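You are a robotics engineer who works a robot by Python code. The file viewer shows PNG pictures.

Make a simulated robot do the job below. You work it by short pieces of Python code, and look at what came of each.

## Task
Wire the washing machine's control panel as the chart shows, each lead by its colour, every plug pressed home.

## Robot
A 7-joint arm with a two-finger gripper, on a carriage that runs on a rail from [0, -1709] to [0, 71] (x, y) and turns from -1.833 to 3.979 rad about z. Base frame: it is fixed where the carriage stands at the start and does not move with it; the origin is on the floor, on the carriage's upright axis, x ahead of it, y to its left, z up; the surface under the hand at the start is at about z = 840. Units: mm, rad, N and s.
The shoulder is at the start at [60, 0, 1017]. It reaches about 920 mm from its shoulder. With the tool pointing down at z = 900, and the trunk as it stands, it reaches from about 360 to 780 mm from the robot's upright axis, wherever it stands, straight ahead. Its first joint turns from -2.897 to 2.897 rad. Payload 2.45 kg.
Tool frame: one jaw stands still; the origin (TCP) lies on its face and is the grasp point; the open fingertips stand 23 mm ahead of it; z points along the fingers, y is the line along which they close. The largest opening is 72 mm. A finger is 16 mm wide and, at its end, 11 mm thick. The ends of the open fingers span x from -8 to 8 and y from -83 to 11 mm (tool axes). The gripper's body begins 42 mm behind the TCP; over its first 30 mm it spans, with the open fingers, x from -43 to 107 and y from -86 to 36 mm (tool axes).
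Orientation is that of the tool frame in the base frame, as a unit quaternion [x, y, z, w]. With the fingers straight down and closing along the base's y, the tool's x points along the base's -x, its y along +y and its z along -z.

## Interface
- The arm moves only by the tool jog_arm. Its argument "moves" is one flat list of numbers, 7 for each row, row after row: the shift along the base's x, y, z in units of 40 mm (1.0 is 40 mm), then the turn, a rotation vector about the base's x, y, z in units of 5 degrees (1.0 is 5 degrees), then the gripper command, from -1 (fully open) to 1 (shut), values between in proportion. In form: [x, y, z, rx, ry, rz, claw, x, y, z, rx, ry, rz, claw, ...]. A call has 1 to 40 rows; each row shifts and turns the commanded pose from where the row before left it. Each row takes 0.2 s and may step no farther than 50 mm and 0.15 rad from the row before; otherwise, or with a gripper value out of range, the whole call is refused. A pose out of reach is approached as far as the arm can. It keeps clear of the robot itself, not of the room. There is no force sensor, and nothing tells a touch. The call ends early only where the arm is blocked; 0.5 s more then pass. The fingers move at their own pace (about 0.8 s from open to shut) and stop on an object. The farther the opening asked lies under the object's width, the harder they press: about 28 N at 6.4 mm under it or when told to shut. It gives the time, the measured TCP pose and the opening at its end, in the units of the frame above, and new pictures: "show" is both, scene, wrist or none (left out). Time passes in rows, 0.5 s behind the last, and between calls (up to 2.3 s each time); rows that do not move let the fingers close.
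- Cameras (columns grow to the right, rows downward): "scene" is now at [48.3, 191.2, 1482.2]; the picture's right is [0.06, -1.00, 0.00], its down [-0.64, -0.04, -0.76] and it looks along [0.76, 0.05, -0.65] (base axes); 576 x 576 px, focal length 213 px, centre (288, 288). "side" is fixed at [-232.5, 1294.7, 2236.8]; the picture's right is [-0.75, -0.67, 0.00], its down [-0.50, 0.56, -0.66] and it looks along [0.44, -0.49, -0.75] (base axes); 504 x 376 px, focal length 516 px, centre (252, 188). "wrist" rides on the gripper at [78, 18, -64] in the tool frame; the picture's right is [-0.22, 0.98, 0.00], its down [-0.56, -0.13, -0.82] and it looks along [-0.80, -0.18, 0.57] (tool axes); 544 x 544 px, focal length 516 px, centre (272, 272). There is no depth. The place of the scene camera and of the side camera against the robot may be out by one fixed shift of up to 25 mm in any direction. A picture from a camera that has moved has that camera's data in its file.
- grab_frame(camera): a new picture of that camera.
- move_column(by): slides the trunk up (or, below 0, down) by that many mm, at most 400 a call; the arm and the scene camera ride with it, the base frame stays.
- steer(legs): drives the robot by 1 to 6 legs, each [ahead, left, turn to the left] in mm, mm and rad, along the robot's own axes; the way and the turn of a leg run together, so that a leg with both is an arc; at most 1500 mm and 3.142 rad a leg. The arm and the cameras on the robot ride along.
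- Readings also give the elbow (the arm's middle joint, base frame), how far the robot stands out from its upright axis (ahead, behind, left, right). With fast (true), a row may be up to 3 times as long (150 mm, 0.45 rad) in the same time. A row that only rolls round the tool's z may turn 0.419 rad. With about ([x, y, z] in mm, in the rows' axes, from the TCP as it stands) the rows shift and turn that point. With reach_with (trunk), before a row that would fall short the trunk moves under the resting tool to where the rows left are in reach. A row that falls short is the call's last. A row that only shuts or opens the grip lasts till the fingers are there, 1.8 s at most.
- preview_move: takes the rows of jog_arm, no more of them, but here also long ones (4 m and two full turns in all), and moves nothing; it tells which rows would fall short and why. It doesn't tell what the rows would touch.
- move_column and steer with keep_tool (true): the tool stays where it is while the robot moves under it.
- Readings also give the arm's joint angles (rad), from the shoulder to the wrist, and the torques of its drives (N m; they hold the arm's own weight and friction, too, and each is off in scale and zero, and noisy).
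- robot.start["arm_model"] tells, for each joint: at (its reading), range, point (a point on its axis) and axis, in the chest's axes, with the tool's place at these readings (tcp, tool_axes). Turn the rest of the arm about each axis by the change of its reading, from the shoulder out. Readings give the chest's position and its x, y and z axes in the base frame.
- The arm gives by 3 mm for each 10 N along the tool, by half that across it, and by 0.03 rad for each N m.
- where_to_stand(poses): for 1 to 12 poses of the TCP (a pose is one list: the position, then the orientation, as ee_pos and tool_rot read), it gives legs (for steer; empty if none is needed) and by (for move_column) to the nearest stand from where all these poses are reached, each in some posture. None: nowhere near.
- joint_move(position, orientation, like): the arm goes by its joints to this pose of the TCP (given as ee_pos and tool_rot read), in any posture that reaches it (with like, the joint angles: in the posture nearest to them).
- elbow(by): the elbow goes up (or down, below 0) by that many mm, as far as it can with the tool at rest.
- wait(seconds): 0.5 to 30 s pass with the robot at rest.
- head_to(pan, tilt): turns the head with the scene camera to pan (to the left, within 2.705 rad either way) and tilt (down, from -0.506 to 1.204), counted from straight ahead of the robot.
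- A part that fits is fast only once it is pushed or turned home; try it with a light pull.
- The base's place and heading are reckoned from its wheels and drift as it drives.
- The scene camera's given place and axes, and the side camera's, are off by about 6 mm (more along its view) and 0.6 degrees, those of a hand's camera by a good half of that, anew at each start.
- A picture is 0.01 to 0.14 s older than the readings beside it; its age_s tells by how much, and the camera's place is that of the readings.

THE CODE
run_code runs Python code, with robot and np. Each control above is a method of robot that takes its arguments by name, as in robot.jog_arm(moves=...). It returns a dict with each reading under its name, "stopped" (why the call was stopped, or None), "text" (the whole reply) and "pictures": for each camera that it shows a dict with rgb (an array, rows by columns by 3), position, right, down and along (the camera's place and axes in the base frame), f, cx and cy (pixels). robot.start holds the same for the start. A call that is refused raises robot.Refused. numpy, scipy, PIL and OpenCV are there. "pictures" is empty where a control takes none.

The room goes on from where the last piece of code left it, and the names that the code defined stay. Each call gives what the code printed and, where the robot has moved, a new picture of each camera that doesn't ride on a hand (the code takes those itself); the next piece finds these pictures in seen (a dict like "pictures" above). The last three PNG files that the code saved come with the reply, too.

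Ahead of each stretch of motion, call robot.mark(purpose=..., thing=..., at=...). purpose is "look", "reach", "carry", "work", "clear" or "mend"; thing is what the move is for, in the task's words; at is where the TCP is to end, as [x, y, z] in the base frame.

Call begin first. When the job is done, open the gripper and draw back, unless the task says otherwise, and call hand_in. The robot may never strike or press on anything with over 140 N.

Request:
begin()

```text
The code runs in /workdir/runs/start0.
t: 0.0
ee_pos: [372.9, 66.5, 1138.2]
tool_rot: [0.0, 1.0, 0.0, 0.0]
opening: 72.0
joint angles: [-0.131, -0.068, 0.075, 2.084, -0.367, 1.328, -0.169]
joint torques: [0.1, -8.58, 0.17, -7.69, -0.11, -0.07, 0.0]
elbow: [70.0, 3.3, 1423.9]
trunk travel left (down, up): [-500.0, 90.0]
robot x, y, heading: [-0.9, -4.0, -0.001]
stands out: [423.0, 228.0, 281.0, 1919.0]
chest position: [-0.2, 0.4, 1017.0]
chest axes: [[1.0, 0.0, 0.0], [0.0, 1.0, 0.0], [0.0, 0.0, 1.0]]
head pan, tilt: [0.061, 0.702]
at 0 s; pictures: scene, side
```

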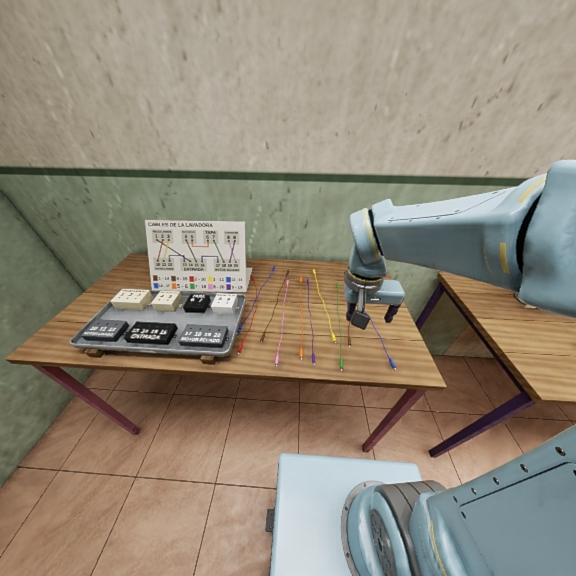

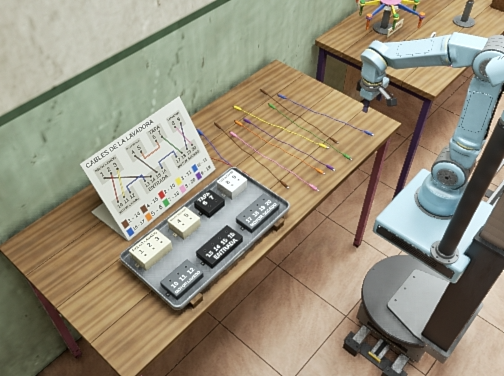

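```python
from PIL import Image
import cv2, json
print(robot.start.keys())
for k,v in robot.start.items():
    if k not in('pictures',): print(k, v)
P=robot.start['pictures']
for c,p in P.items(): print(c,{k:v for k,v in p.items() if k!='rgb'})
def crop(p,x0,y0,x1,y1,s,name):
    im=p['rgb'] if isinstance(p,dict) else p
    Image.fromarray(im[y0:y1,x0:x1]).resize((int((x1-x0)*s),int((y1-y0)*s)),Image.LANCZOS).save(name)
crop(P['scene'],60,205,260,375,6,'a.png')
crop(P['side'],70,85,300,320,5,'b.png')
w=robot.grab_frame(camera='wrist')
print(w['text'])
crop(w['pictures']['wrist'],0,0,544,544,2,'c.png')
```

```text
dict_keys(['stopped', 'text', 't', 'ee_pos', 'tool_rot', 'opening', 'joint angles', 'joint torques', 'elbow', 'trunk travel left (down, up)', 'robot x, y, heading', 'stands out', 'chest position', 'chest axes', 'head pan, tilt', 'pictures', 'arm_model'])
stopped None
text t: 0.0
ee_pos: [372.9, 66.5, 1138.2]
tool_rot: [0.0, 1.0, 0.0, 0.0]
opening: 72.0
joint angles: [-0.131, -0.068, 0.075, 2.084, -0.367, 1.328, -0.169]
joint torques: [0.1, -8.58, 0.17, -7.69, -0.11, -0.07, 0.0]
elbow: [70.0, 3.3, 1423.9]
trunk travel left (down, up): [-500.0, 90.0]
robot x, y, heading: [-0.9, -4.0, -0.001]
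stands out: [423.0, 228.0, 281.0, 1919.0]
chest position: [-0.2, 0.4, 1017.0]
chest axes: [[1.0, 0.0, 0.0], [0.0, 1.0, 0.0], [0.0, 0.0, 1.0]]
head pan, tilt: [0.061, 0.702]
t 0.0
ee_pos [372.9, 66.5, 1138.2]
tool_rot [0.0, 1.0, 0.0, 0.0]
opening 72.0
joint angles [-0.131, -0.068, 0.075, 2.084, -0.367, 1.328, -0.169]
joint torques [0.1, -8.58, 0.17, -7.69, -0.11, -0.07, 0.0]
elbow [70.0, 3.3, 1423.9]
trunk travel left (down, up) [-500.0, 90.0]
robot x, y, heading [-0.9, -4.0, -0.001]
stands out [423.0, 228.0, 281.0, 1919.0]
chest position [-0.2, 0.4, 1017.0]
chest axes [[1.0, 0.0, 0.0], [0.0, 1.0, 0.0], [0.0, 0.0, 1.0]]
head pan, tilt [0.061, 0.702]
arm_model {'at': [-0.13073, -0.06737, 0.0747, 2.08305, -0.36669, 1.32767, -0.16965], 'range': [[-2.86234, 2.86234], [-1.46608, 2.05949], [-2.56563, 2.56563], [0.03491, 2.56563], [-2.86234, 2.86234], [-2.86234, 2.86234], [-3.00197, 3.00197]], 'point': [[60.0, 0.0, -168.4], [60.0, 0.0, 0.0], [51.9, -1.1, 121.5], [70.3, 4.3, 407.5], [178.1, 26.6, 397.4], [372.9, 66.7, 302.5], [372.9, 66.8, 232.5]], 'axis': [[0.0, 0.0, -1.0], [-0.1304, 0.9915, 0.0], [-0.0668, -0.0088, 0.9977], [-0.2039, 0.979, -0.005], [0.8841, 0.1819, -0.4305], [0.1468, 0.8537, -0.4997], [0.0001, 0.0006, -1.0]], 'slides': [False, False, False, False, False, False, False], 'tcp': [372.9, 66.8, 120.9], 'tool_axes': [[-1.0, 0.0006, -0.0001], [0.0006, 1.0, 0.0006], [0.0001, 0.0006, -1.0]]}
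scene {'position': array([  48.3,  191.2, 1482.2]), 'right': array([ 0.0607, -0.9982,  0.    ]), 'down': array([-0.644 , -0.0391, -0.764 ]), 'along': array([ 0.7626,  0.0464, -0.6452]), 'f': 213.2, 'cx': 288.0, 'cy': 288.0, 'age_s': 0.026}
wrist {'position': array([ 293.4,   84.8, 1202.8]), 'right': array([0.219 , 0.9757, 0.001 ]), 'down': array([ 0.5605, -0.1267,  0.8185]), 'along': array([ 0.7987, -0.1787, -0.5746]), 'f': 516.3, 'cx': 272.0, 'cy': 272.0, 'age_s': 0.035}
side {'position': array([-232.5, 1294.7, 2236.8]), 'right': array([-0.7458, -0.6662,  0.    ]), 'down': array([-0.4988,  0.5585, -0.6628]), 'along': array([ 0.4415, -0.4943, -0.7488]), 'f': 516.5, 'cx': 252.0, 'cy': 188.0, 'age_s': 0.041}
taken
at 0 s; pictures: a.png, b.png, c.png
```

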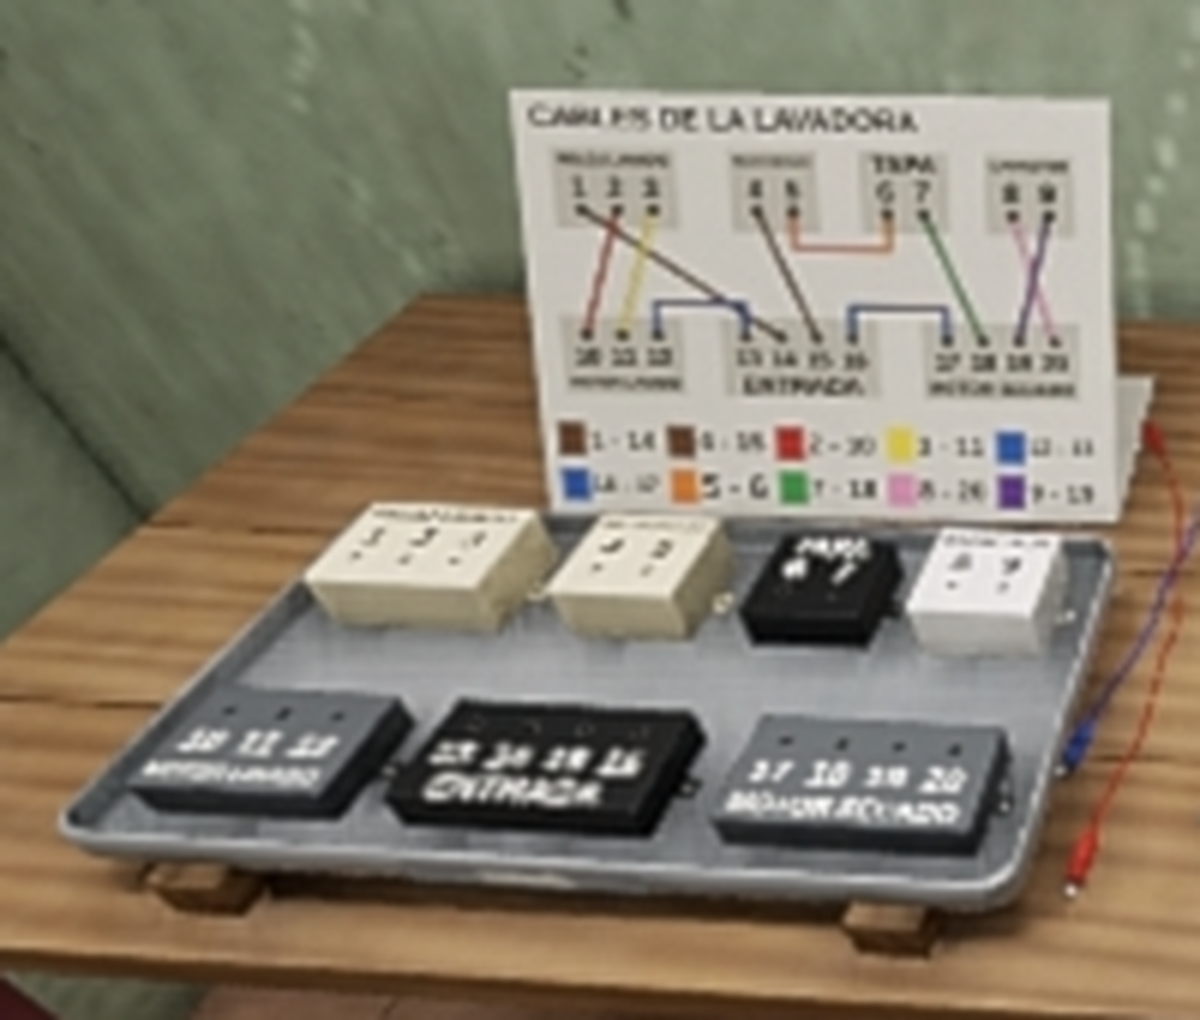

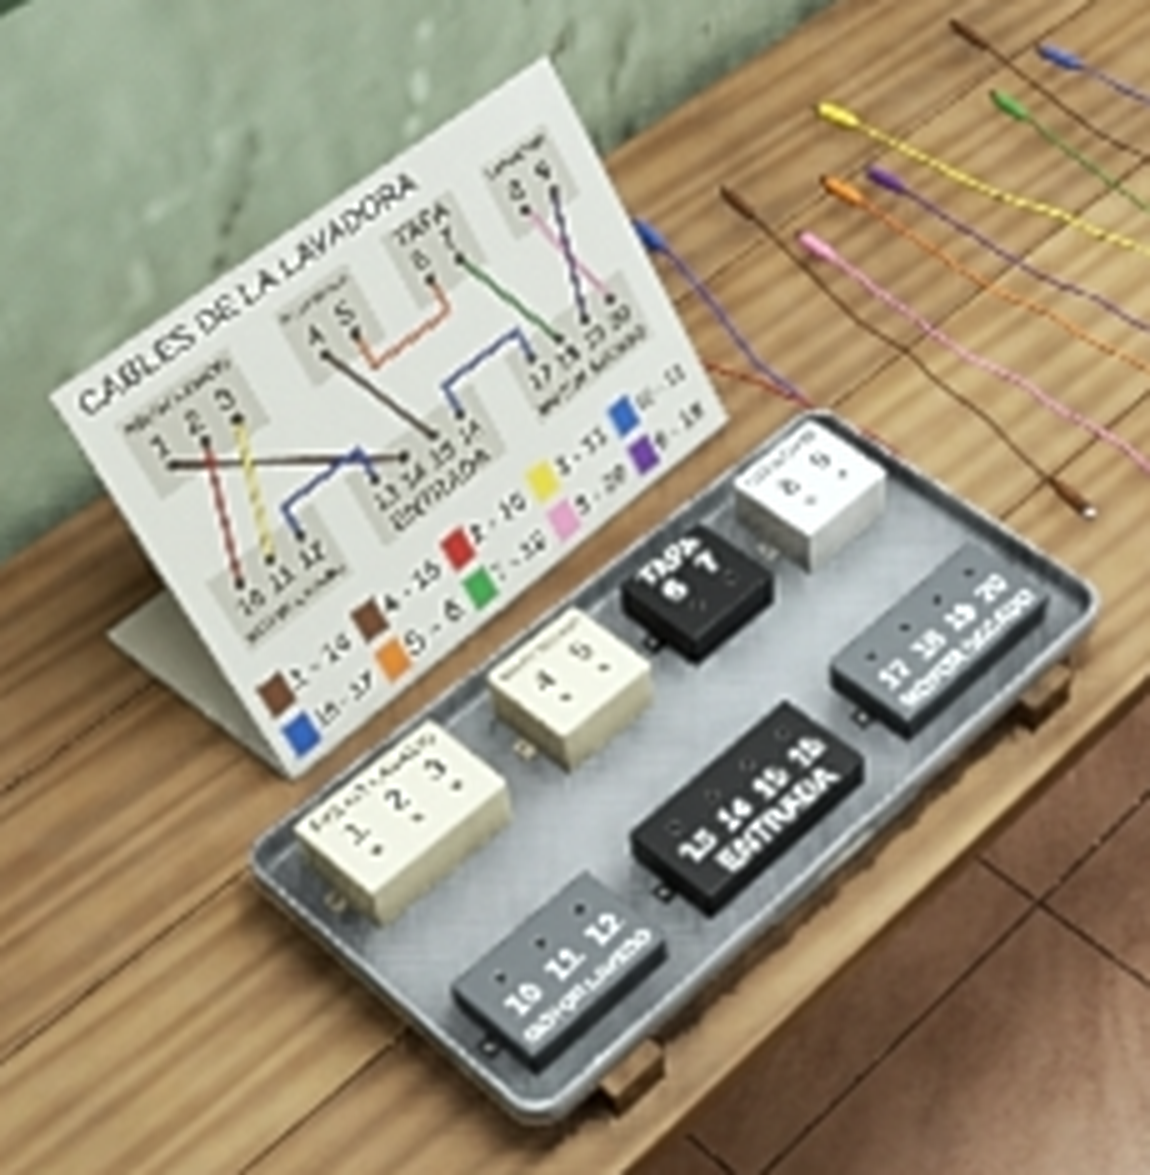

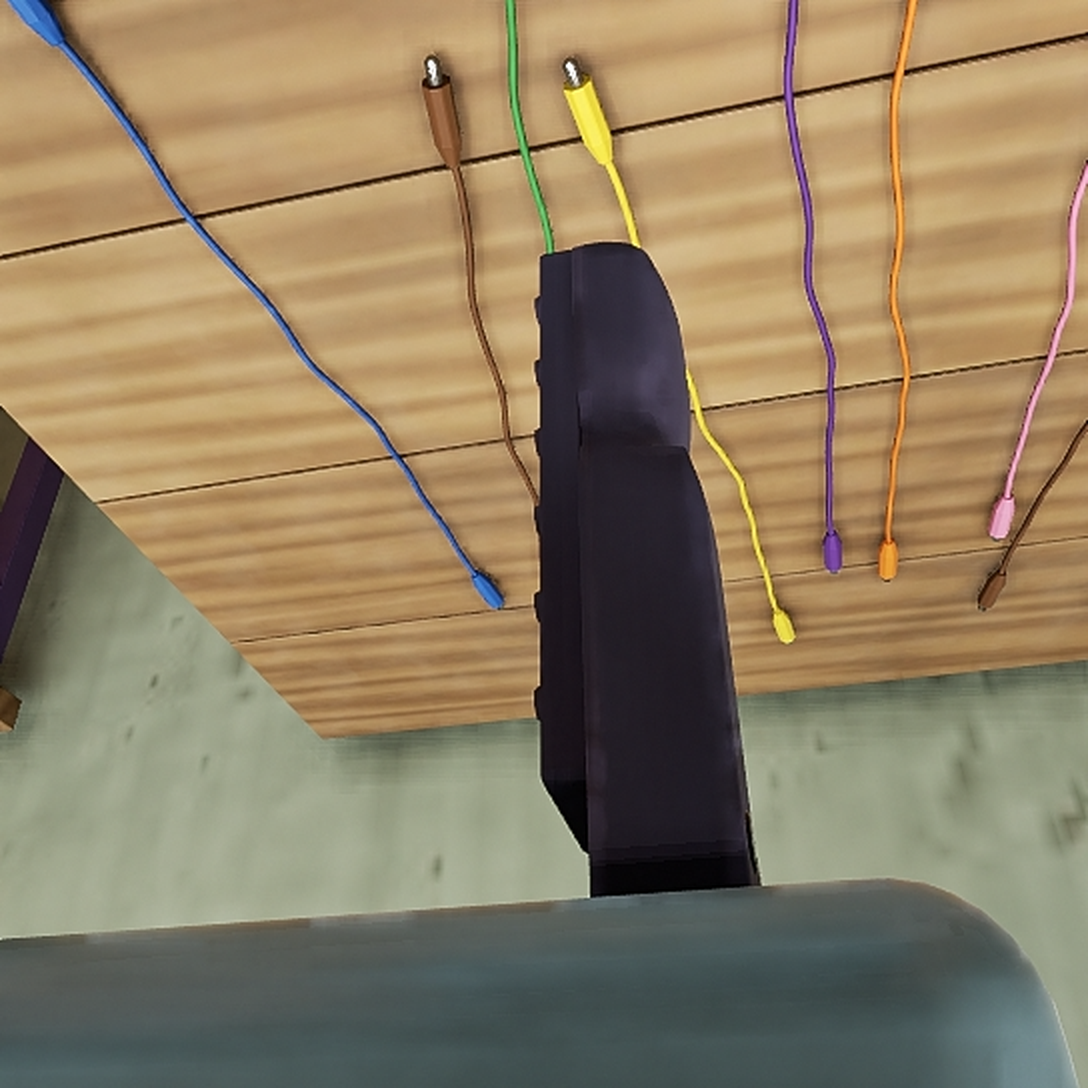

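```python
crop(P['scene'],225,250,425,385,6,'a.png')
crop(P['side'],180,70,400,220,6,'b.png')
crop(P['side'],0,0,504,376,2.5,'c.png')
```

```text
at 0 s; pictures: a.png, b.png, c.png
```

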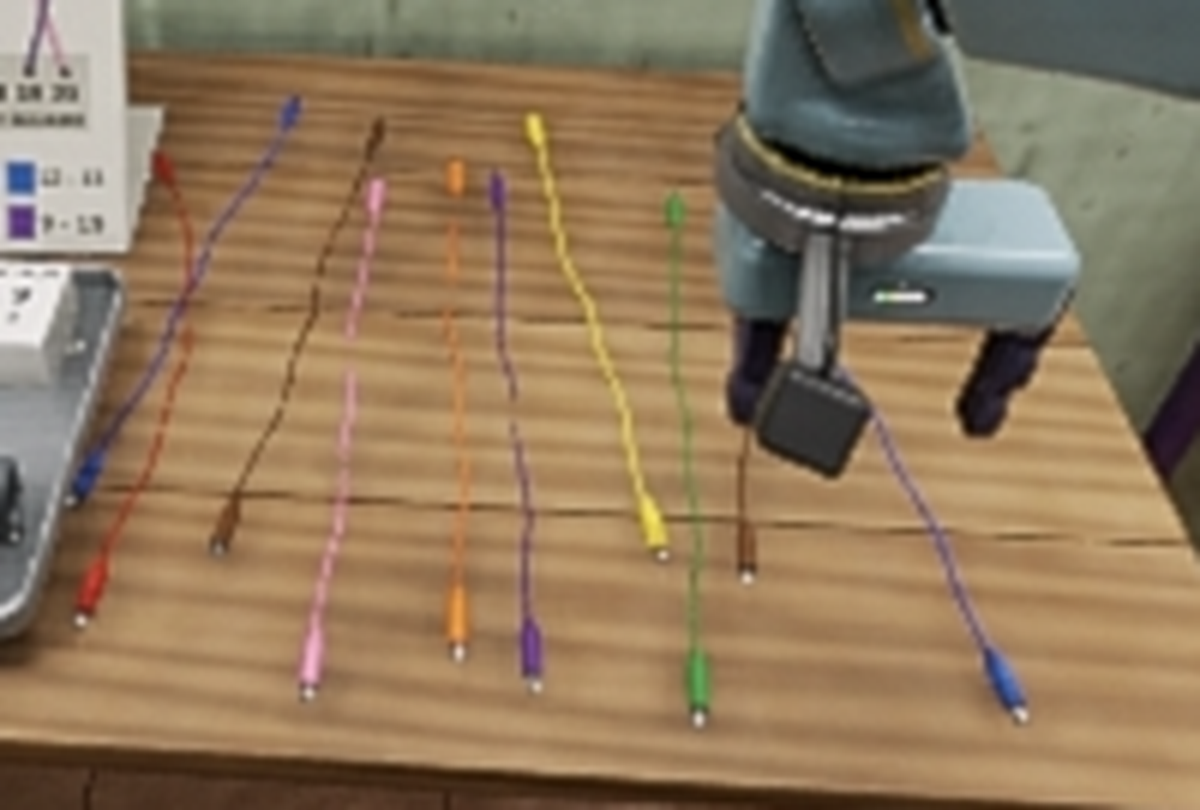

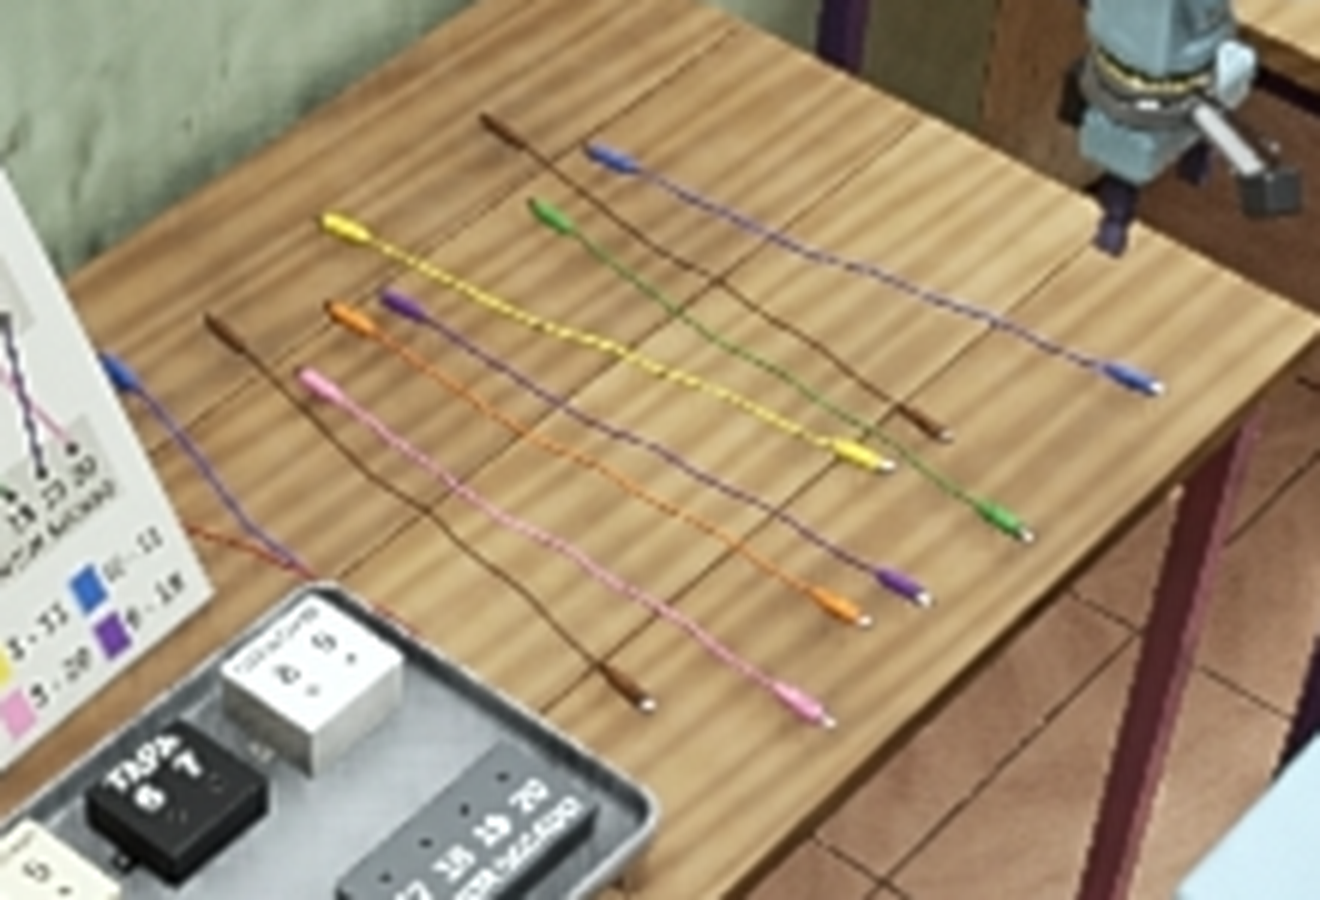

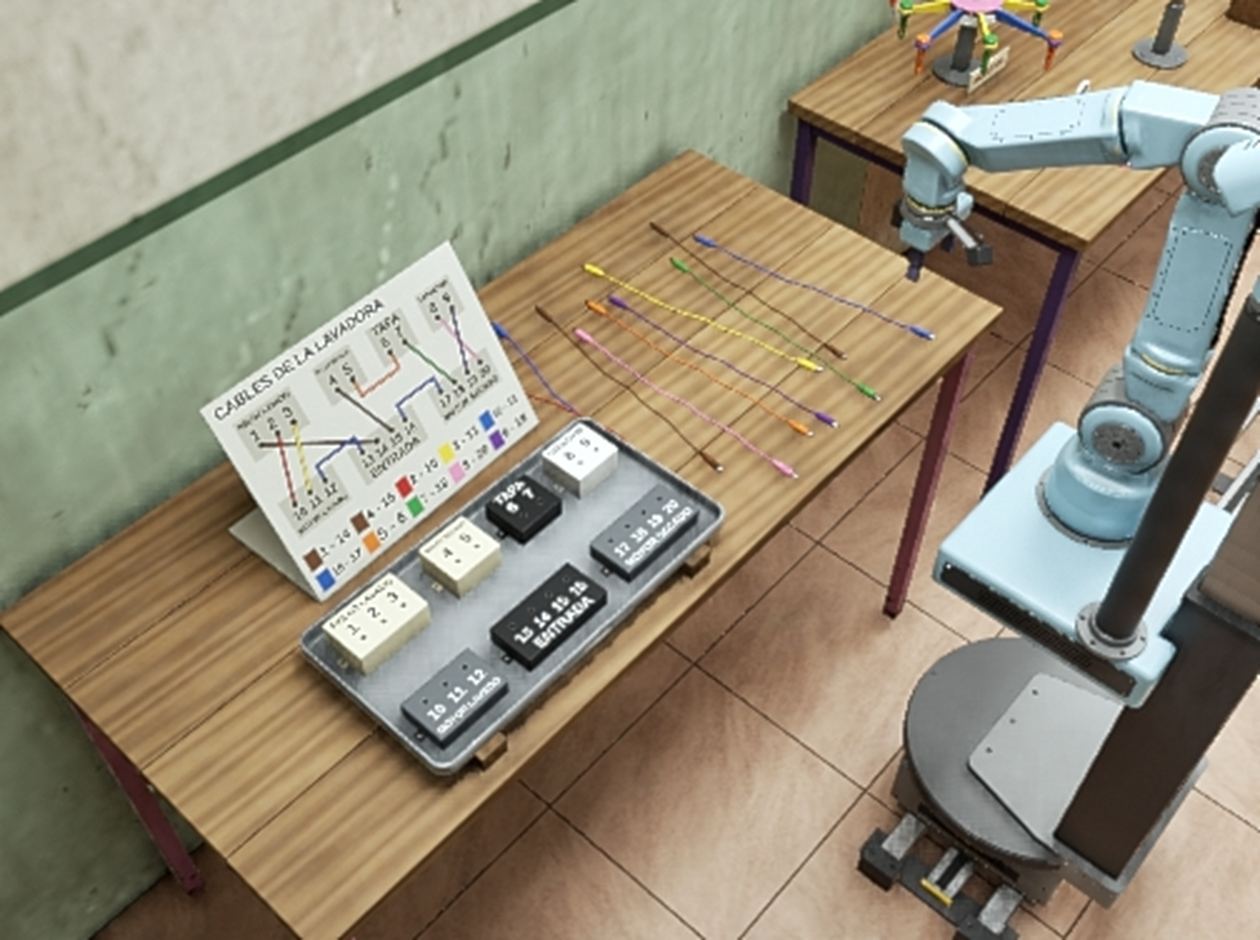

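```python
def ray(p,u,v):
    d=p['along']+p['right']*(u-p['cx'])/p['f']+p['down']*(v-p['cy'])/p['f']
    return np.array(p['position']),d/np.linalg.norm(d)
def bp(p,u,v,z):
    o,d=ray(p,u,v); return o+d*(z-o[2])/d[2]
def proj(p,X):
    d=np.array(X)-p['position']; z=d@p['along']
    return np.stack([p['cx']+p['f']*(d@p['right'])/z,p['cy']+p['f']*(d@p['down'])/z],-1)
def tri(obs):
    A=np.zeros((3,3));b=np.zeros(3)
    for p,u,v in obs:
        o,d=ray(p,u,v);M=np.eye(3)-np.outer(d,d);A+=M;b+=M@o
    X=np.linalg.solve(A,b)
    return X,[np.round(proj(p,X)-[u,v],1) for p,u,v in obs]
S=P['scene'];D=P['side'];W0=w['pictures']['wrist']
np.set_printoptions(precision=1,suppress=True,linewidth=160)
sc={'red_n':(93,588),'red_f':(163,168),'blueL_n':(90,472),'blueL_f':(290,112),'brownL_n':(228,522),'brownL_f':(376,135),'pink_n':(313,660),'pink_f':(376,195),'orange_n':(457,615),'orange_f':(456,177),'purple_n':(531,650),'purple_f':(497,190),'yellow_n':(652,522),'yellow_f':(535,132),'green_n':(697,680),'green_f':(674,208),'brownR_n':(746,545),'blueR_n':(1003,680)}
sd={'brownL_n':(625,683),'brownL_f':(225,335),'pink_n':(800,702),'pink_f':(320,385),'orange_n':(838,605),'orange_f':(352,318),'purple_n':(900,585),'purple_f':(403,303),'yellow_n':(857,453),'yellow_f':(345,226),'green_n':(1000,517),'green_f':(551,217),'brownR_n':(922,420),'blueR_n':(1130,378),'brownR_f':(503,131),'blueR_f':(613,159)}
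for k in sorted(set(sc)|set(sd)):
    s=''
    if k in sc: a=(225+sc[k][0]/6,250+sc[k][1]/6); s+=str(bp(S,*a,846))
    if k in sd: b=(180+sd[k][0]/6,70+sd[k][1]/6); s+=str(bp(D,*b,846))
    if k in sc and k in sd: s+=str(tri([(S,*a),(D,*b)]))
    print(k,s)
for k,uv in {'brownR_n':(441,122),'yellow_n':(590,122),'blueR_f':(487,590),'purple_f':(832,551),'orange_f':(888,559),'yellow_f':(783,627),'pink_f':(1002,517)}.items(): print(k,bp(W0,uv[0]/2,uv[1]/2,846))
hs={1:(356,555),2:(405,560),3:(454,561),4:(597,568),5:(646,571),8:(953,585),9:(1003,588),10:(230,710),11:(283,713),12:(337,716),13:(475,722),14:(530,727),15:(584,729),16:(641,733),17:(786,741),18:(841,744),19:(899,747),20:(955,750)}
hd={1:(377,849),2:(417,817),3:(457,785),4:(566,697),5:(603,667),8:(811,501),9:(843,473),10:(501,977),11:(541,943),12:(580,909),13:(675,826),14:(712,794),15:(747,764),16:(783,733),17:(872,656),18:(906,627),19:(938,600),20:(969,573)}
for k in hs: print(k,tri([(S,60+hs[k][0]/6,205+hs[k][1]/6),(D,70+hd[k][0]/5,85+hd[k][1]/5)]))
```

```text
blueL_f [950.6 322.2 846. ]
blueL_n [551.9 403.3 846. ]
blueR_f [838.7 -97.8 846. ]
blueR_n [ 440.9 -125.2  846. ][ 437.3 -148.6  846. ](array([ 416.5, -105.2,  887.1]), [array([ 0. , -0.3]), array([0.1, 0.2])])
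brownL_f [921.5 246.  846. ][913.7 219.9 846. ](array([888.6, 243. , 872.8]), [array([ 0.2, -0.5]), array([0.1, 0.6])])
brownL_n [519.2 310.9 846. ][514.1 284.  846. ](array([498. , 305.4, 875.2]), [array([ 0. , -0.1]), array([0.1, 0.1])])
brownR_f [917.9 -69.8 846. ]
brownR_n [521.3   0.3 846. ][516.2 -23.9 846. ](array([496.1,  10.5, 881.5]), [array([ 0.1, -0.3]), array([0.1, 0.2])])
green_f [838.7   6.4 846. ][830.2 -19.6 846. ](array([802.3,  14.2, 878.5]), [array([ 0.3, -0.6]), array([0.1, 0.7])])
green_n [430.8  40.8 846. ][426.7  16.1 846. ](array([409.5,  49.2, 881.8]), [array([ 0. , -0.1]), array([0.1, 0.1])])
orange_f [867.9 177.8 846. ][861.8 150.5 846. ](array([835.5, 177.3, 874.9]), [array([ 0.3, -0.6]), array([0.2, 0.8])])
orange_n [463.2 171.5 846. ][457.1 146.2 846. ](array([441.6, 172.6, 878.3]), [array([-0. ,  0.1]), array([-0. , -0.1])])
pink_f [840.8 241.  846. ][832.4 213.4 846. ](array([807.5, 238.1, 875.3]), [array([ 0.2, -0.4]), array([0.1, 0.5])])
pink_n [430.1 250.3 846. ][426.  225.8 846. ](array([412.7, 247.7, 874.6]), [array([-0. ,  0.1]), array([-0., -0.])])
purple_f [853.  144.9 846. ][846.4 116.3 846. ](array([818.6, 145.8, 877.1]), [array([ 0.3, -0.7]), array([0.2, 0.8])])
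purple_n [443.5 130.3 846. ][438.7 106.8 846. ](array([423.9, 133.3, 877.2]), [array([-0. ,  0.1]), array([-0. , -0.1])])
red_f [865.4 416.7 846. ]
red_n [468.3 381.9 846. ]
yellow_f [934. 112. 846.][930.6  83.2 846. ](array([901. , 113.4, 875. ]), [array([ 0.4, -0.9]), array([0.2, 1.2])])
yellow_n [534.7  54.5 846. ][529.3  29.4 846. ](array([509.4,  61.6, 880.6]), [array([ 0.1, -0.3]), array([0.1, 0.2])])
brownR_n [508.4  -3.2 846. ]
yellow_n [520.8  52.  846. ]
blueR_f [831.4 -73.1 846. ]
purple_f [835.1 142.9 846. ]
orange_f [851.6 176.5 846. ]
yellow_f [920.9 110.7 846. ]
pink_f [821.3 239.  846. ]
1 (array([591.6, 853.2, 942.9]), [array([-0.1,  0.2]), array([-0.1, -0.2])])
2 (array([591.3, 821.6, 941.8]), [array([-0.,  0.]), array([-0., -0.])])
3 (array([591. , 789.8, 942.6]), [array([-0.1,  0.1]), array([-0.1, -0.1])])
4 (array([590.7, 698.7, 942.3]), [array([-0. ,  0.1]), array([-0. , -0.1])])
5 (array([589.9, 667. , 942.9]), [array([-0., -0.]), array([0., 0.])])
8 (array([588.6, 475.5, 943. ]), [array([-0. ,  0.1]), array([-0. , -0.1])])
9 (array([587.9, 444. , 944.4]), [array([ 0.1, -0.2]), array([0.1, 0.2])])
10 (array([479.5, 858. , 927. ]), [array([-0.2,  0.4]), array([-0.3, -0.4])])
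11 (array([479.1, 826.6, 927.1]), [array([-0.2,  0.4]), array([-0.3, -0.4])])
12 (array([479. , 795. , 927.1]), [array([-0.2,  0.4]), array([-0.2, -0.4])])
13 (array([479.1, 715.1, 927.4]), [array([-0.2,  0.4]), array([-0.2, -0.4])])
14 (array([478.5, 683.1, 927.1]), [array([-0.1,  0.3]), array([-0.1, -0.2])])
15 (array([478.5, 652.3, 927.2]), [array([-0.1,  0.3]), array([-0.2, -0.3])])
16 (array([478.3, 619.8, 926.8]), [array([-0.1,  0.3]), array([-0.1, -0.2])])
17 (array([477.5, 537.2, 927.5]), [array([-0.1,  0.2]), array([-0.1, -0.2])])
18 (array([476.3, 505.5, 929. ]), [array([-0.1,  0.2]), array([-0.1, -0.1])])
19 (array([476.6, 473.7, 927.9]), [array([-0.1,  0.2]), array([-0.1, -0.2])])
20 (array([476.6, 442.6, 928. ]), [array([-0.1,  0.2]), array([-0.1, -0.2])])
at 0 s; pictures: none, as the robot has not moved
```

```python
from scipy.spatial.transform import Rotation as Rot
from scipy.optimize import least_squares, minimize
AM=robot.start['arm_model']
q0=np.array(AM['at']);PT=np.array(AM['point']);AX=np.array(AM['axis']);AX/=np.linalg.norm(AX,axis=1)[:,None]
QR=np.array(AM['range']);TCP0=np.array(AM['tcp']);R0=np.array(AM['tool_axes']).T
u_,_,v_=np.linalg.svd(R0);R0=u_@v_
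def rod(a,t):
    K=np.array([[0,-a[2],a[1]],[a[2],0,-a[0]],[-a[1],a[0],0]]);return np.eye(3)+np.sin(t)*K+(1-np.cos(t))*K@K
def fk(q,full=False):
    R=np.eye(3);t=np.zeros(3);pts=[];axs=[]
    for i in range(7):
        pts.append(R@PT[i]+t);axs.append(R@AX[i])
        Ri=rod(AX[i],q[i]-q0[i]);ti=PT[i]-Ri@PT[i]
        t=R@ti+t;R=R@Ri
    if full: return R@TCP0+t,R@R0,np.array(pts),np.array(axs)
    return R@TCP0+t,R@R0
for q4 in [0.035,0.1,0.2,0.3,0.4,0.5,0.6,0.8]:
    q=q0.copy();q[3]=q4;p,R,pts,axs=fk(q,True);print(q4,np.linalg.norm(pts[5]-pts[1]))
print(fk(np.zeros(7),True))
def toolR(az,tilt):
    # tool z: tilt from straight down toward azimuth az; camera (tool +x) on the upper side
    z=np.array([np.sin(tilt)*np.cos(az),np.sin(tilt)*np.sin(az),-np.cos(tilt)])
    x=np.array([np.cos(tilt)*np.cos(az),np.cos(tilt)*np.sin(az),np.sin(tilt)])
    return np.stack([x,np.cross(z,x),z],1)
for tilt in [45,60,75,90]:
  for r in [880,900,920,940,960,980,1000]:
    az=np.radians(53.4);pos=[r*np.cos(az),71+r*np.sin(az),945]
    o=robot.where_to_stand(poses=[pos+list(Rot.from_matrix(toolR(az,np.radians(tilt))).as_quat())])
    print(tilt,r,o['text'].replace('\n',' | '))
```

```text
0.035 731.1515796382881
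0.1 732.8468713482362
0.2 733.9619347657626
0.3 733.265016821735
0.4 730.75792388652
0.5 726.447156239923
0.6 720.3438982515889
0.8 702.827964156649
(array([ 60.1,  -0. , 911.5]), array([[ 1.,  0., -0.],
       [-0.,  1., -0.],
       [ 0.,  0.,  1.]]), array([[  60. ,    0. , -168.4],
       [  60. ,    0. ,    0. ],
       [  60. ,   -0. ,  121.8],
       [  98.3,    0.1,  405.9],
       [  60. ,   -0. ,  509.6],
       [  60. ,   -0. ,  729.9],
       [  60.1,    0. ,  799.9]]), array([[ 0. ,  0. , -1. ],
       [-0. ,  1. ,  0. ],
       [-0. , -0. ,  1. ],
       [-0. ,  1. ,  0. ],
       [-0. , -0. ,  1. ],
       [ 0. ,  0.9,  0.5],
       [-0. , -0. ,  1. ]]))
45 880 legs: [[0.0, 68.4, 0.0], [0.0, 0.0, 1.047]] | by: 0.0
45 900 legs: None | by: None
45 920 legs: None | by: None
45 940 legs: None | by: None
45 960 legs: None | by: None
45 980 legs: None | by: None
45 1000 legs: None | by: None
60 880 legs: [[0.0, 68.4, 0.0]] | by: 0.0
60 900 legs: [[0.0, 68.4, 0.0], [0.0, 0.0, 0.524]] | by: 0.0
60 920 legs: None | by: None
60 940 legs: None | by: None
60 960 legs: None | by: None
60 980 legs: None | by: None
60 1000 legs: None | by: None
75 880 legs: [[0.0, 68.4, 0.0]] | by: 0.0
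75 900 legs: [[0.0, 68.4, 0.0]] | by: 0.0
75 920 legs: [[0.0, 68.4, 0.0], [0.0, 0.0, 0.524]] | by: 0.0
75 940 legs: None | by: None
75 960 legs: None | by: None
75 980 legs: None | by: None
75 1000 legs: None | by: None
90 880 legs: [[0.0, 68.4, 0.0]] | by: 0.0
90 900 legs: [[0.0, 68.4, 0.0]] | by: 0.0
90 920 legs: [[0.0, 68.4, 0.0], [0.0, 0.0, 0.262]] | by: -100.0
90 940 legs: None | by: None
90 960 legs: None | by: None
90 980 legs: None | by: None
90 1000 legs: None | by: None
at 0 s; pictures: scene, side
```

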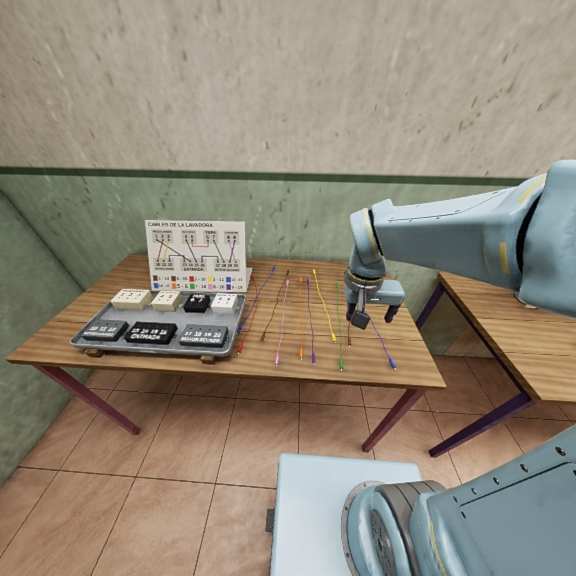

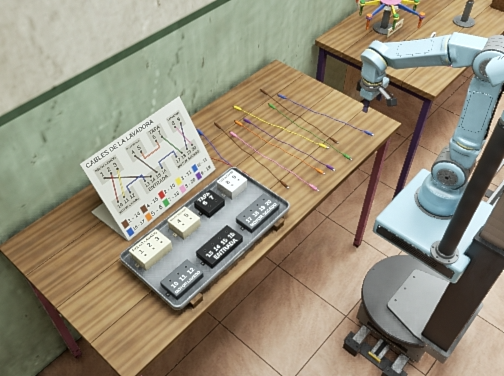

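```python
print(proj(S,[[372.9,72,1115.2],[372.9,-11,1115.2]]),proj(D,[[372.9,72,1115.2],[372.9,-11,1115.2]]))
def avg(cam,n=8):
    fr=[robot.grab_frame(camera=cam)['pictures'][cam] for i in range(n)]
    p=dict(fr[-1]);p['rgb']=np.clip(np.mean([f['rgb'].astype(float) for f in fr],0)+.5,0,255).astype(np.uint8);return p
S=avg('scene');D=avg('side');W0=avg('wrist',4)
def gcrop(p,x0,y0,x1,y1,s,name,step=10,pts=None,gamma=1):
    im=p['rgb'] if isinstance(p,dict) else p
    if gamma!=1: im=(255*(im/255.)**gamma).astype(np.uint8)
    im=np.array(Image.fromarray(im).crop((x0,y0,x1,y1)).resize((int((x1-x0)*s),int((y1-y0)*s)),Image.BICUBIC))
    if step:
        for x in range((x0//step+1)*step,x1,step):
            X=int((x-x0)*s);cv2.line(im,(X,0),(X,8),(0,255,255),1);cv2.putText(im,str(x),(X-12,20),0,.4,(0,255,255),1)
        for y in range((y0//step+1)*step,y1,step):
            Y=int((y-y0)*s);cv2.line(im,(0,Y),(8,Y),(0,255,255),1);cv2.putText(im,str(y),(10,Y+4),0,.4,(0,255,255),1)
    if pts is not None:
        for u,v in pts: cv2.drawMarker(im,(int((u-x0)*s),int((v-y0)*s)),(255,0,255),cv2.MARKER_CROSS,9,1)
    if name: Image.fromarray(im).save(name)
    return im
gcrop(S,330,260,420,335,12,'a.png',pts=proj(S,[[372.9,72,1115.2],[372.9,-11,1115.2]]))
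gcrop(D,340,50,420,125,12,'b.png',pts=proj(D,[[372.9,72,1115.2],[372.9,-11,1115.2]]))
gcrop(D,110,160,300,320,7,'c.png')
```

```text
[[349.8 321.8]
 [387.4 323.6]] [[361.6 115.1]
 [375.3 103.2]]
at 0 s; pictures: a.png, b.png, c.png
```

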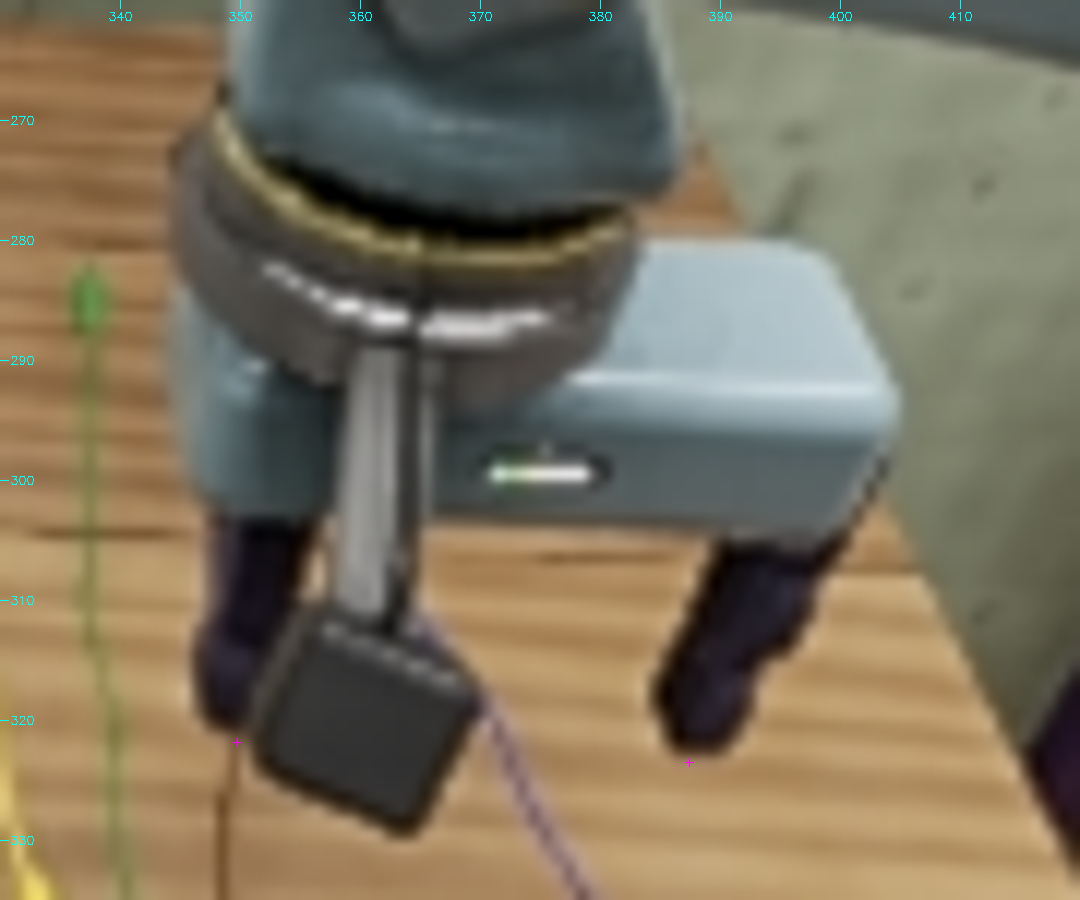

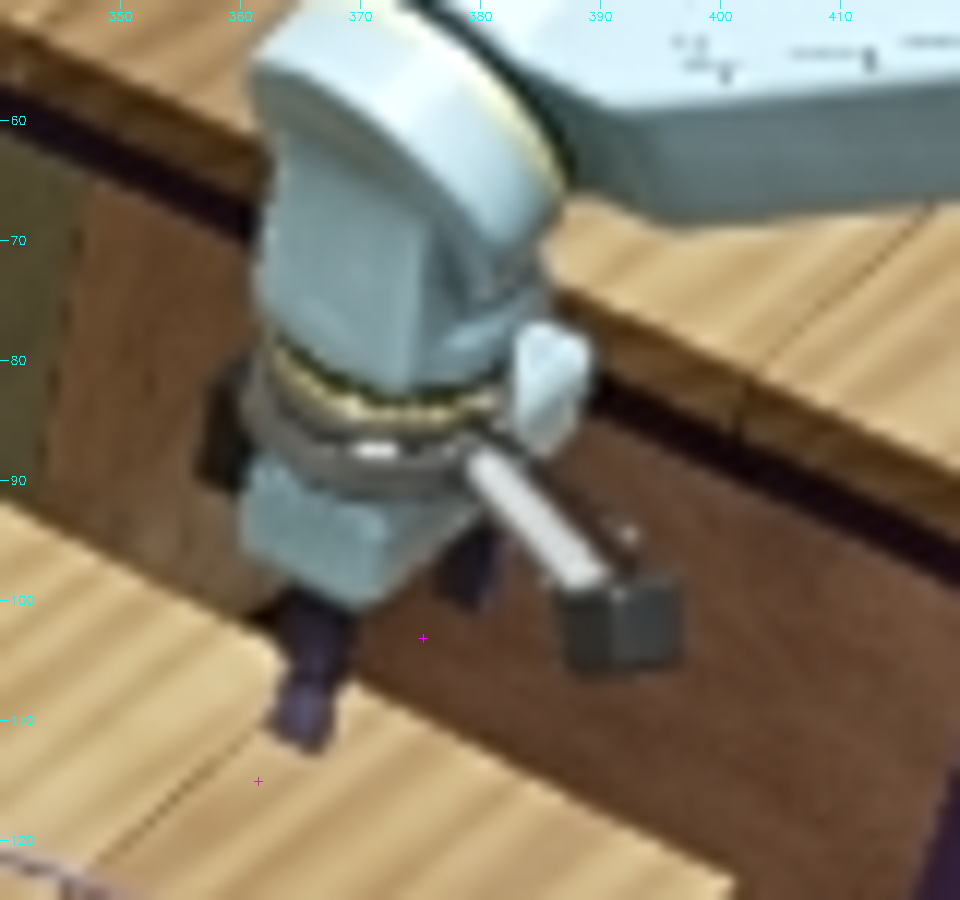

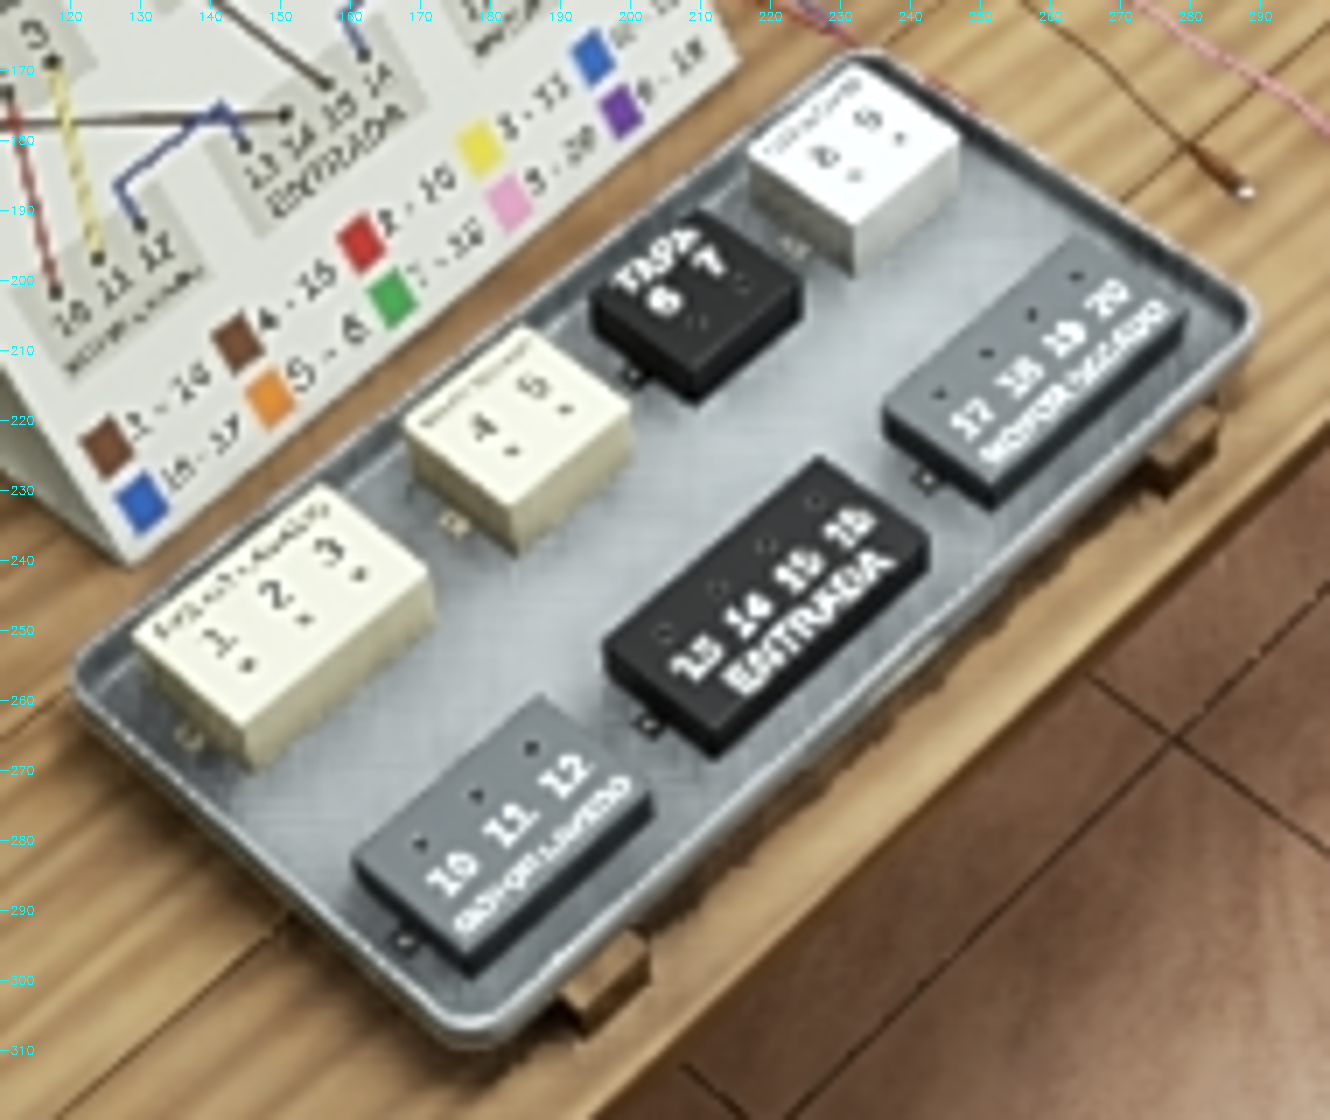

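```python
def adj(p,x):
    R=Rot.from_rotvec(x[3:6]).as_matrix();o=dict(p);o['position']=p['position']+x[:3]
    for k in('right','down','along'):o[k]=R@p[k]
    return o
wr={'brownR_n':(441,122),'yellow_n':(590,122),'blueR_f':(487,590),'purple_f':(832,551),'orange_f':(888,559),'yellow_f':(783,627),'pink_f':(1002,517),'brownL_f':(992,590)}
obs=[]
for k,(u,v) in sc.items(): obs.append((k,0,225+u/6,250+v/6))
for k,(u,v) in sd.items(): obs.append((k,1,180+u/6,70+v/6))
for k,(u,v) in wr.items(): obs.append((k,2,u/2,v/2))
for k in hs: obs+= [(k,0,60+hs[k][0]/6,205+hs[k][1]/6),(k,1,70+hd[k][0]/5,85+hd[k][1]/5)]
obs+=[('corner',1,692/2.5,150/2.5),('corner',2,325/2,738/2)]
obs+=[('cornerN',1,1002/2.5,310/2.5),('cornerN',0,446.5,386.5)]
names=list(dict.fromkeys(o[0] for o in obs))
cams=[S,D,W0]
X0=np.array([bp(cams[[o for o in obs if o[0]==n][0][1]],*[o for o in obs if o[0]==n][0][2:],920 if isinstance(n,int) else 846) for n in names])
def res(x):
    C=[adj(cams[i],x[6*i:6*i+6]) for i in range(3)];zt=x[18];X=x[19:].reshape(-1,3);r=[]
    for n,c,u,v in obs: r+=list((proj(C[c],X[names.index(n)])-[u,v])/(0.4 if c<2 else 1))
    for i,n in enumerate(names):
        if isinstance(n,str): r.append((X[i,2]-zt-(0 if 'corner' in n else 6))/0.5)
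    for grp in([1,2,3,4,5,8,9],[10,11,12,13,14,15,16,17,18,19,20]):
        zz=np.array([X[names.index(g),2] for g in grp]);r+=list((zz-zz.mean())/0.5)
    r+=list((proj(C[0],[372.9,72,1117])-[349.3,320])/1)+list((proj(C[0],[372.9,-11,1117])-[388,321.6])/1)
    r+=list((proj(C[1],[372.9,72,1117])-[365.2,111.3])/1)+list((proj(C[1],[372.9,-11,1117])-[378.9,99.6])/1)
    r+=list(x[0:3]/12)+list(x[3:6]/.007)+list(x[6:9]/12)+list(x[9:12]/.007)+list(x[12:15]/2.5)+list(x[15:18]/.004)+[(zt-840)/8]
    return np.array(r)
sol=least_squares(res,np.r_[np.zeros(18),840,X0.ravel()],x_scale='jac')
x=sol.x;print(sol.cost,len(sol.fun));print(x[:3],np.degrees(x[3:6]),x[6:9],np.degrees(x[9:12]),x[12:15],np.degrees(x[15:18]),x[18])
XX=dict(zip(names,x[19:].reshape(-1,3)))
cov=np.linalg.inv(sol.jac.T@sol.jac);sdv=np.sqrt(np.diag(cov))
for i,n in enumerate(names): print(n,XX[n],sdv[19+3*i:22+3*i],round(np.hypot(XX[n][0],XX[n][1]-71)))
Sc=adj(S,x[:6]);Dc=adj(D,x[6:12]);camx=x[:18].copy()
```

```text
11.159001136471002 231
[-2.6  0.5 -4.4] [-0.4  0.1  0.2] [ 3.3  8.7 -3. ] [0.  0.3 0.3] [4.2 1.4 1. ] [ 0.2 -0.1 -0.1] 845.8779933197055
red_n [455.7 376.1 851.9] [3.  2.9 3.4] 548
red_f [843.8 411.4 851.9] [5.7 3.6 3.4] 910
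blueL_n [537.4 397.4 851.9] [3.4 3.1 3.4] 629
blueL_f [928.2 319.3 851.9] [6.4 3.5 3.4] 961
brownL_n [506.5 306.6 851.9] [2.9 2.4 3.4] 559
brownL_f [901.8 244.7 851.8] [5.1 2.6 3.4] 918
pink_n [419.8 247.4 851.8] [2.5 2.1 3.4] 455
pink_f [820.9 239.7 851.9] [4.5 2.4 3.4] 838
orange_n [451.8 169.6 851.9] [2.5 2.  3.4] 462
orange_f [850.  177.7 851.9] [4.7 2.4 3.4] 857
purple_n [433.4 129.5 851.8] [2.5 2.  3.4] 437
purple_f [834.5 144.6 851.9] [4.6 2.3 3.4] 838
yellow_n [522.6  55.1 851.9] [2.6 1.9 3.4] 523
yellow_f [917.5 112.6 851.9] [5.2 2.5 3.4] 918
green_n [421.6  40.8 851.9] [2.4 2.1 3.4] 423
green_f [820.7   8.8 851.9] [4.7 2.7 3.4] 823
brownR_n [510.2   0.9 851.9] [2.6 2.1 3.4] 515
blueR_n [ 432.9 -122.9  851.9] [2.6 2.7 3.4] 474
brownR_f [906.6 -39.7 851.9] [5.4 3.7 3.4] 913
blueR_f [828.7 -68.5 851.9] [4.8 2.9 3.4] 840
1 [595.3 862.9 924.2] [4.2 5.3 3.4] 991
2 [594.8 831.  924.1] [4.1 5.1 3.4] 965
3 [595.  798.9 924.2] [4.  4.9 3.3] 940
4 [595.4 706.9 924.1] [3.8 4.4 3.3] 871
5 [595.1 674.9 924.2] [3.8 4.2 3.3] 848
8 [595.5 480.9 924.1] [3.5 3.2 3.3] 723
9 [595.8 448.8 924.2] [3.4 3.1 3.3] 706
10 [481.5 867.2 908.8] [3.8 5.3 3.4] 930
11 [481.4 835.5 908.8] [3.7 5.1 3.4] 903
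12 [481.5 803.6 908.8] [3.6 4.9 3.4] 877
13 [482.4 723.  908.8] [3.4 4.5 3.4] 811
14 [481.9 690.7 908.7] [3.4 4.3 3.4] 785
15 [482.2 659.5 908.7] [3.3 4.1 3.4] 761
16 [482.1 626.6 908.7] [3.2 3.9 3.4] 736
17 [482.2 543.  908.7] [3.1 3.5 3.4] 675
18 [481.9 510.9 908.8] [3.  3.3 3.4] 652
19 [482.1 478.6 908.7] [3.  3.1 3.4] 631
20 [482.3 447.  908.7] [3.  3.  3.4] 612
corner [1021.6 -259.5  846. ] [6.3 4.4 3.4] 1074
cornerN [ 369.9 -264.   845.8] [2.6 3.6 3.4] 499
at 0 s; pictures: none, as the robot has not moved
```

```python
Rs=Rot.from_quat(robot.start['tool_rot']).as_matrix();ps=np.array(robot.start['ee_pos'])
def row(dp,dR,g): return list(np.array(dp)/40)+list(np.degrees(Rot.from_matrix(dR).as_rotvec())/5)+[g]
for th in (70,85):
    R1=toolR(np.pi,np.radians(-0))
    Ra=toolR(np.radians(90),0)
    Rb=toolR(0,0)
    Rc=toolR(0,np.radians(th))
    mv=row([100,-66.5,-50],Ra@Rs.T,0)+row([100,0,-50],Rb@Ra.T,0)+row([850-572.9,0,960-1038.2],Rc@Rb.T,0)
    for i in range(14): mv+=row([10,0,0],np.eye(3),0)
    o=robot.preview_move(moves=mv);print(th,o['text'])
```

```text
70 would fall short: row 15, 16, 17 (row 15: the arm is stretched; short by 5.0 mm and 0.0 rad; no clear posture reaches the last pose from here; with reach_with the robot looks for a place from which the rows are in reach)
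85 would fall short: row 16, 17 (row 16: the arm is stretched; short by 6.0 mm and 0.0 rad; no clear posture reaches the last pose from here; with reach_with the robot looks for a place from which the rows are in reach)
at 0 s; pictures: scene, side
```

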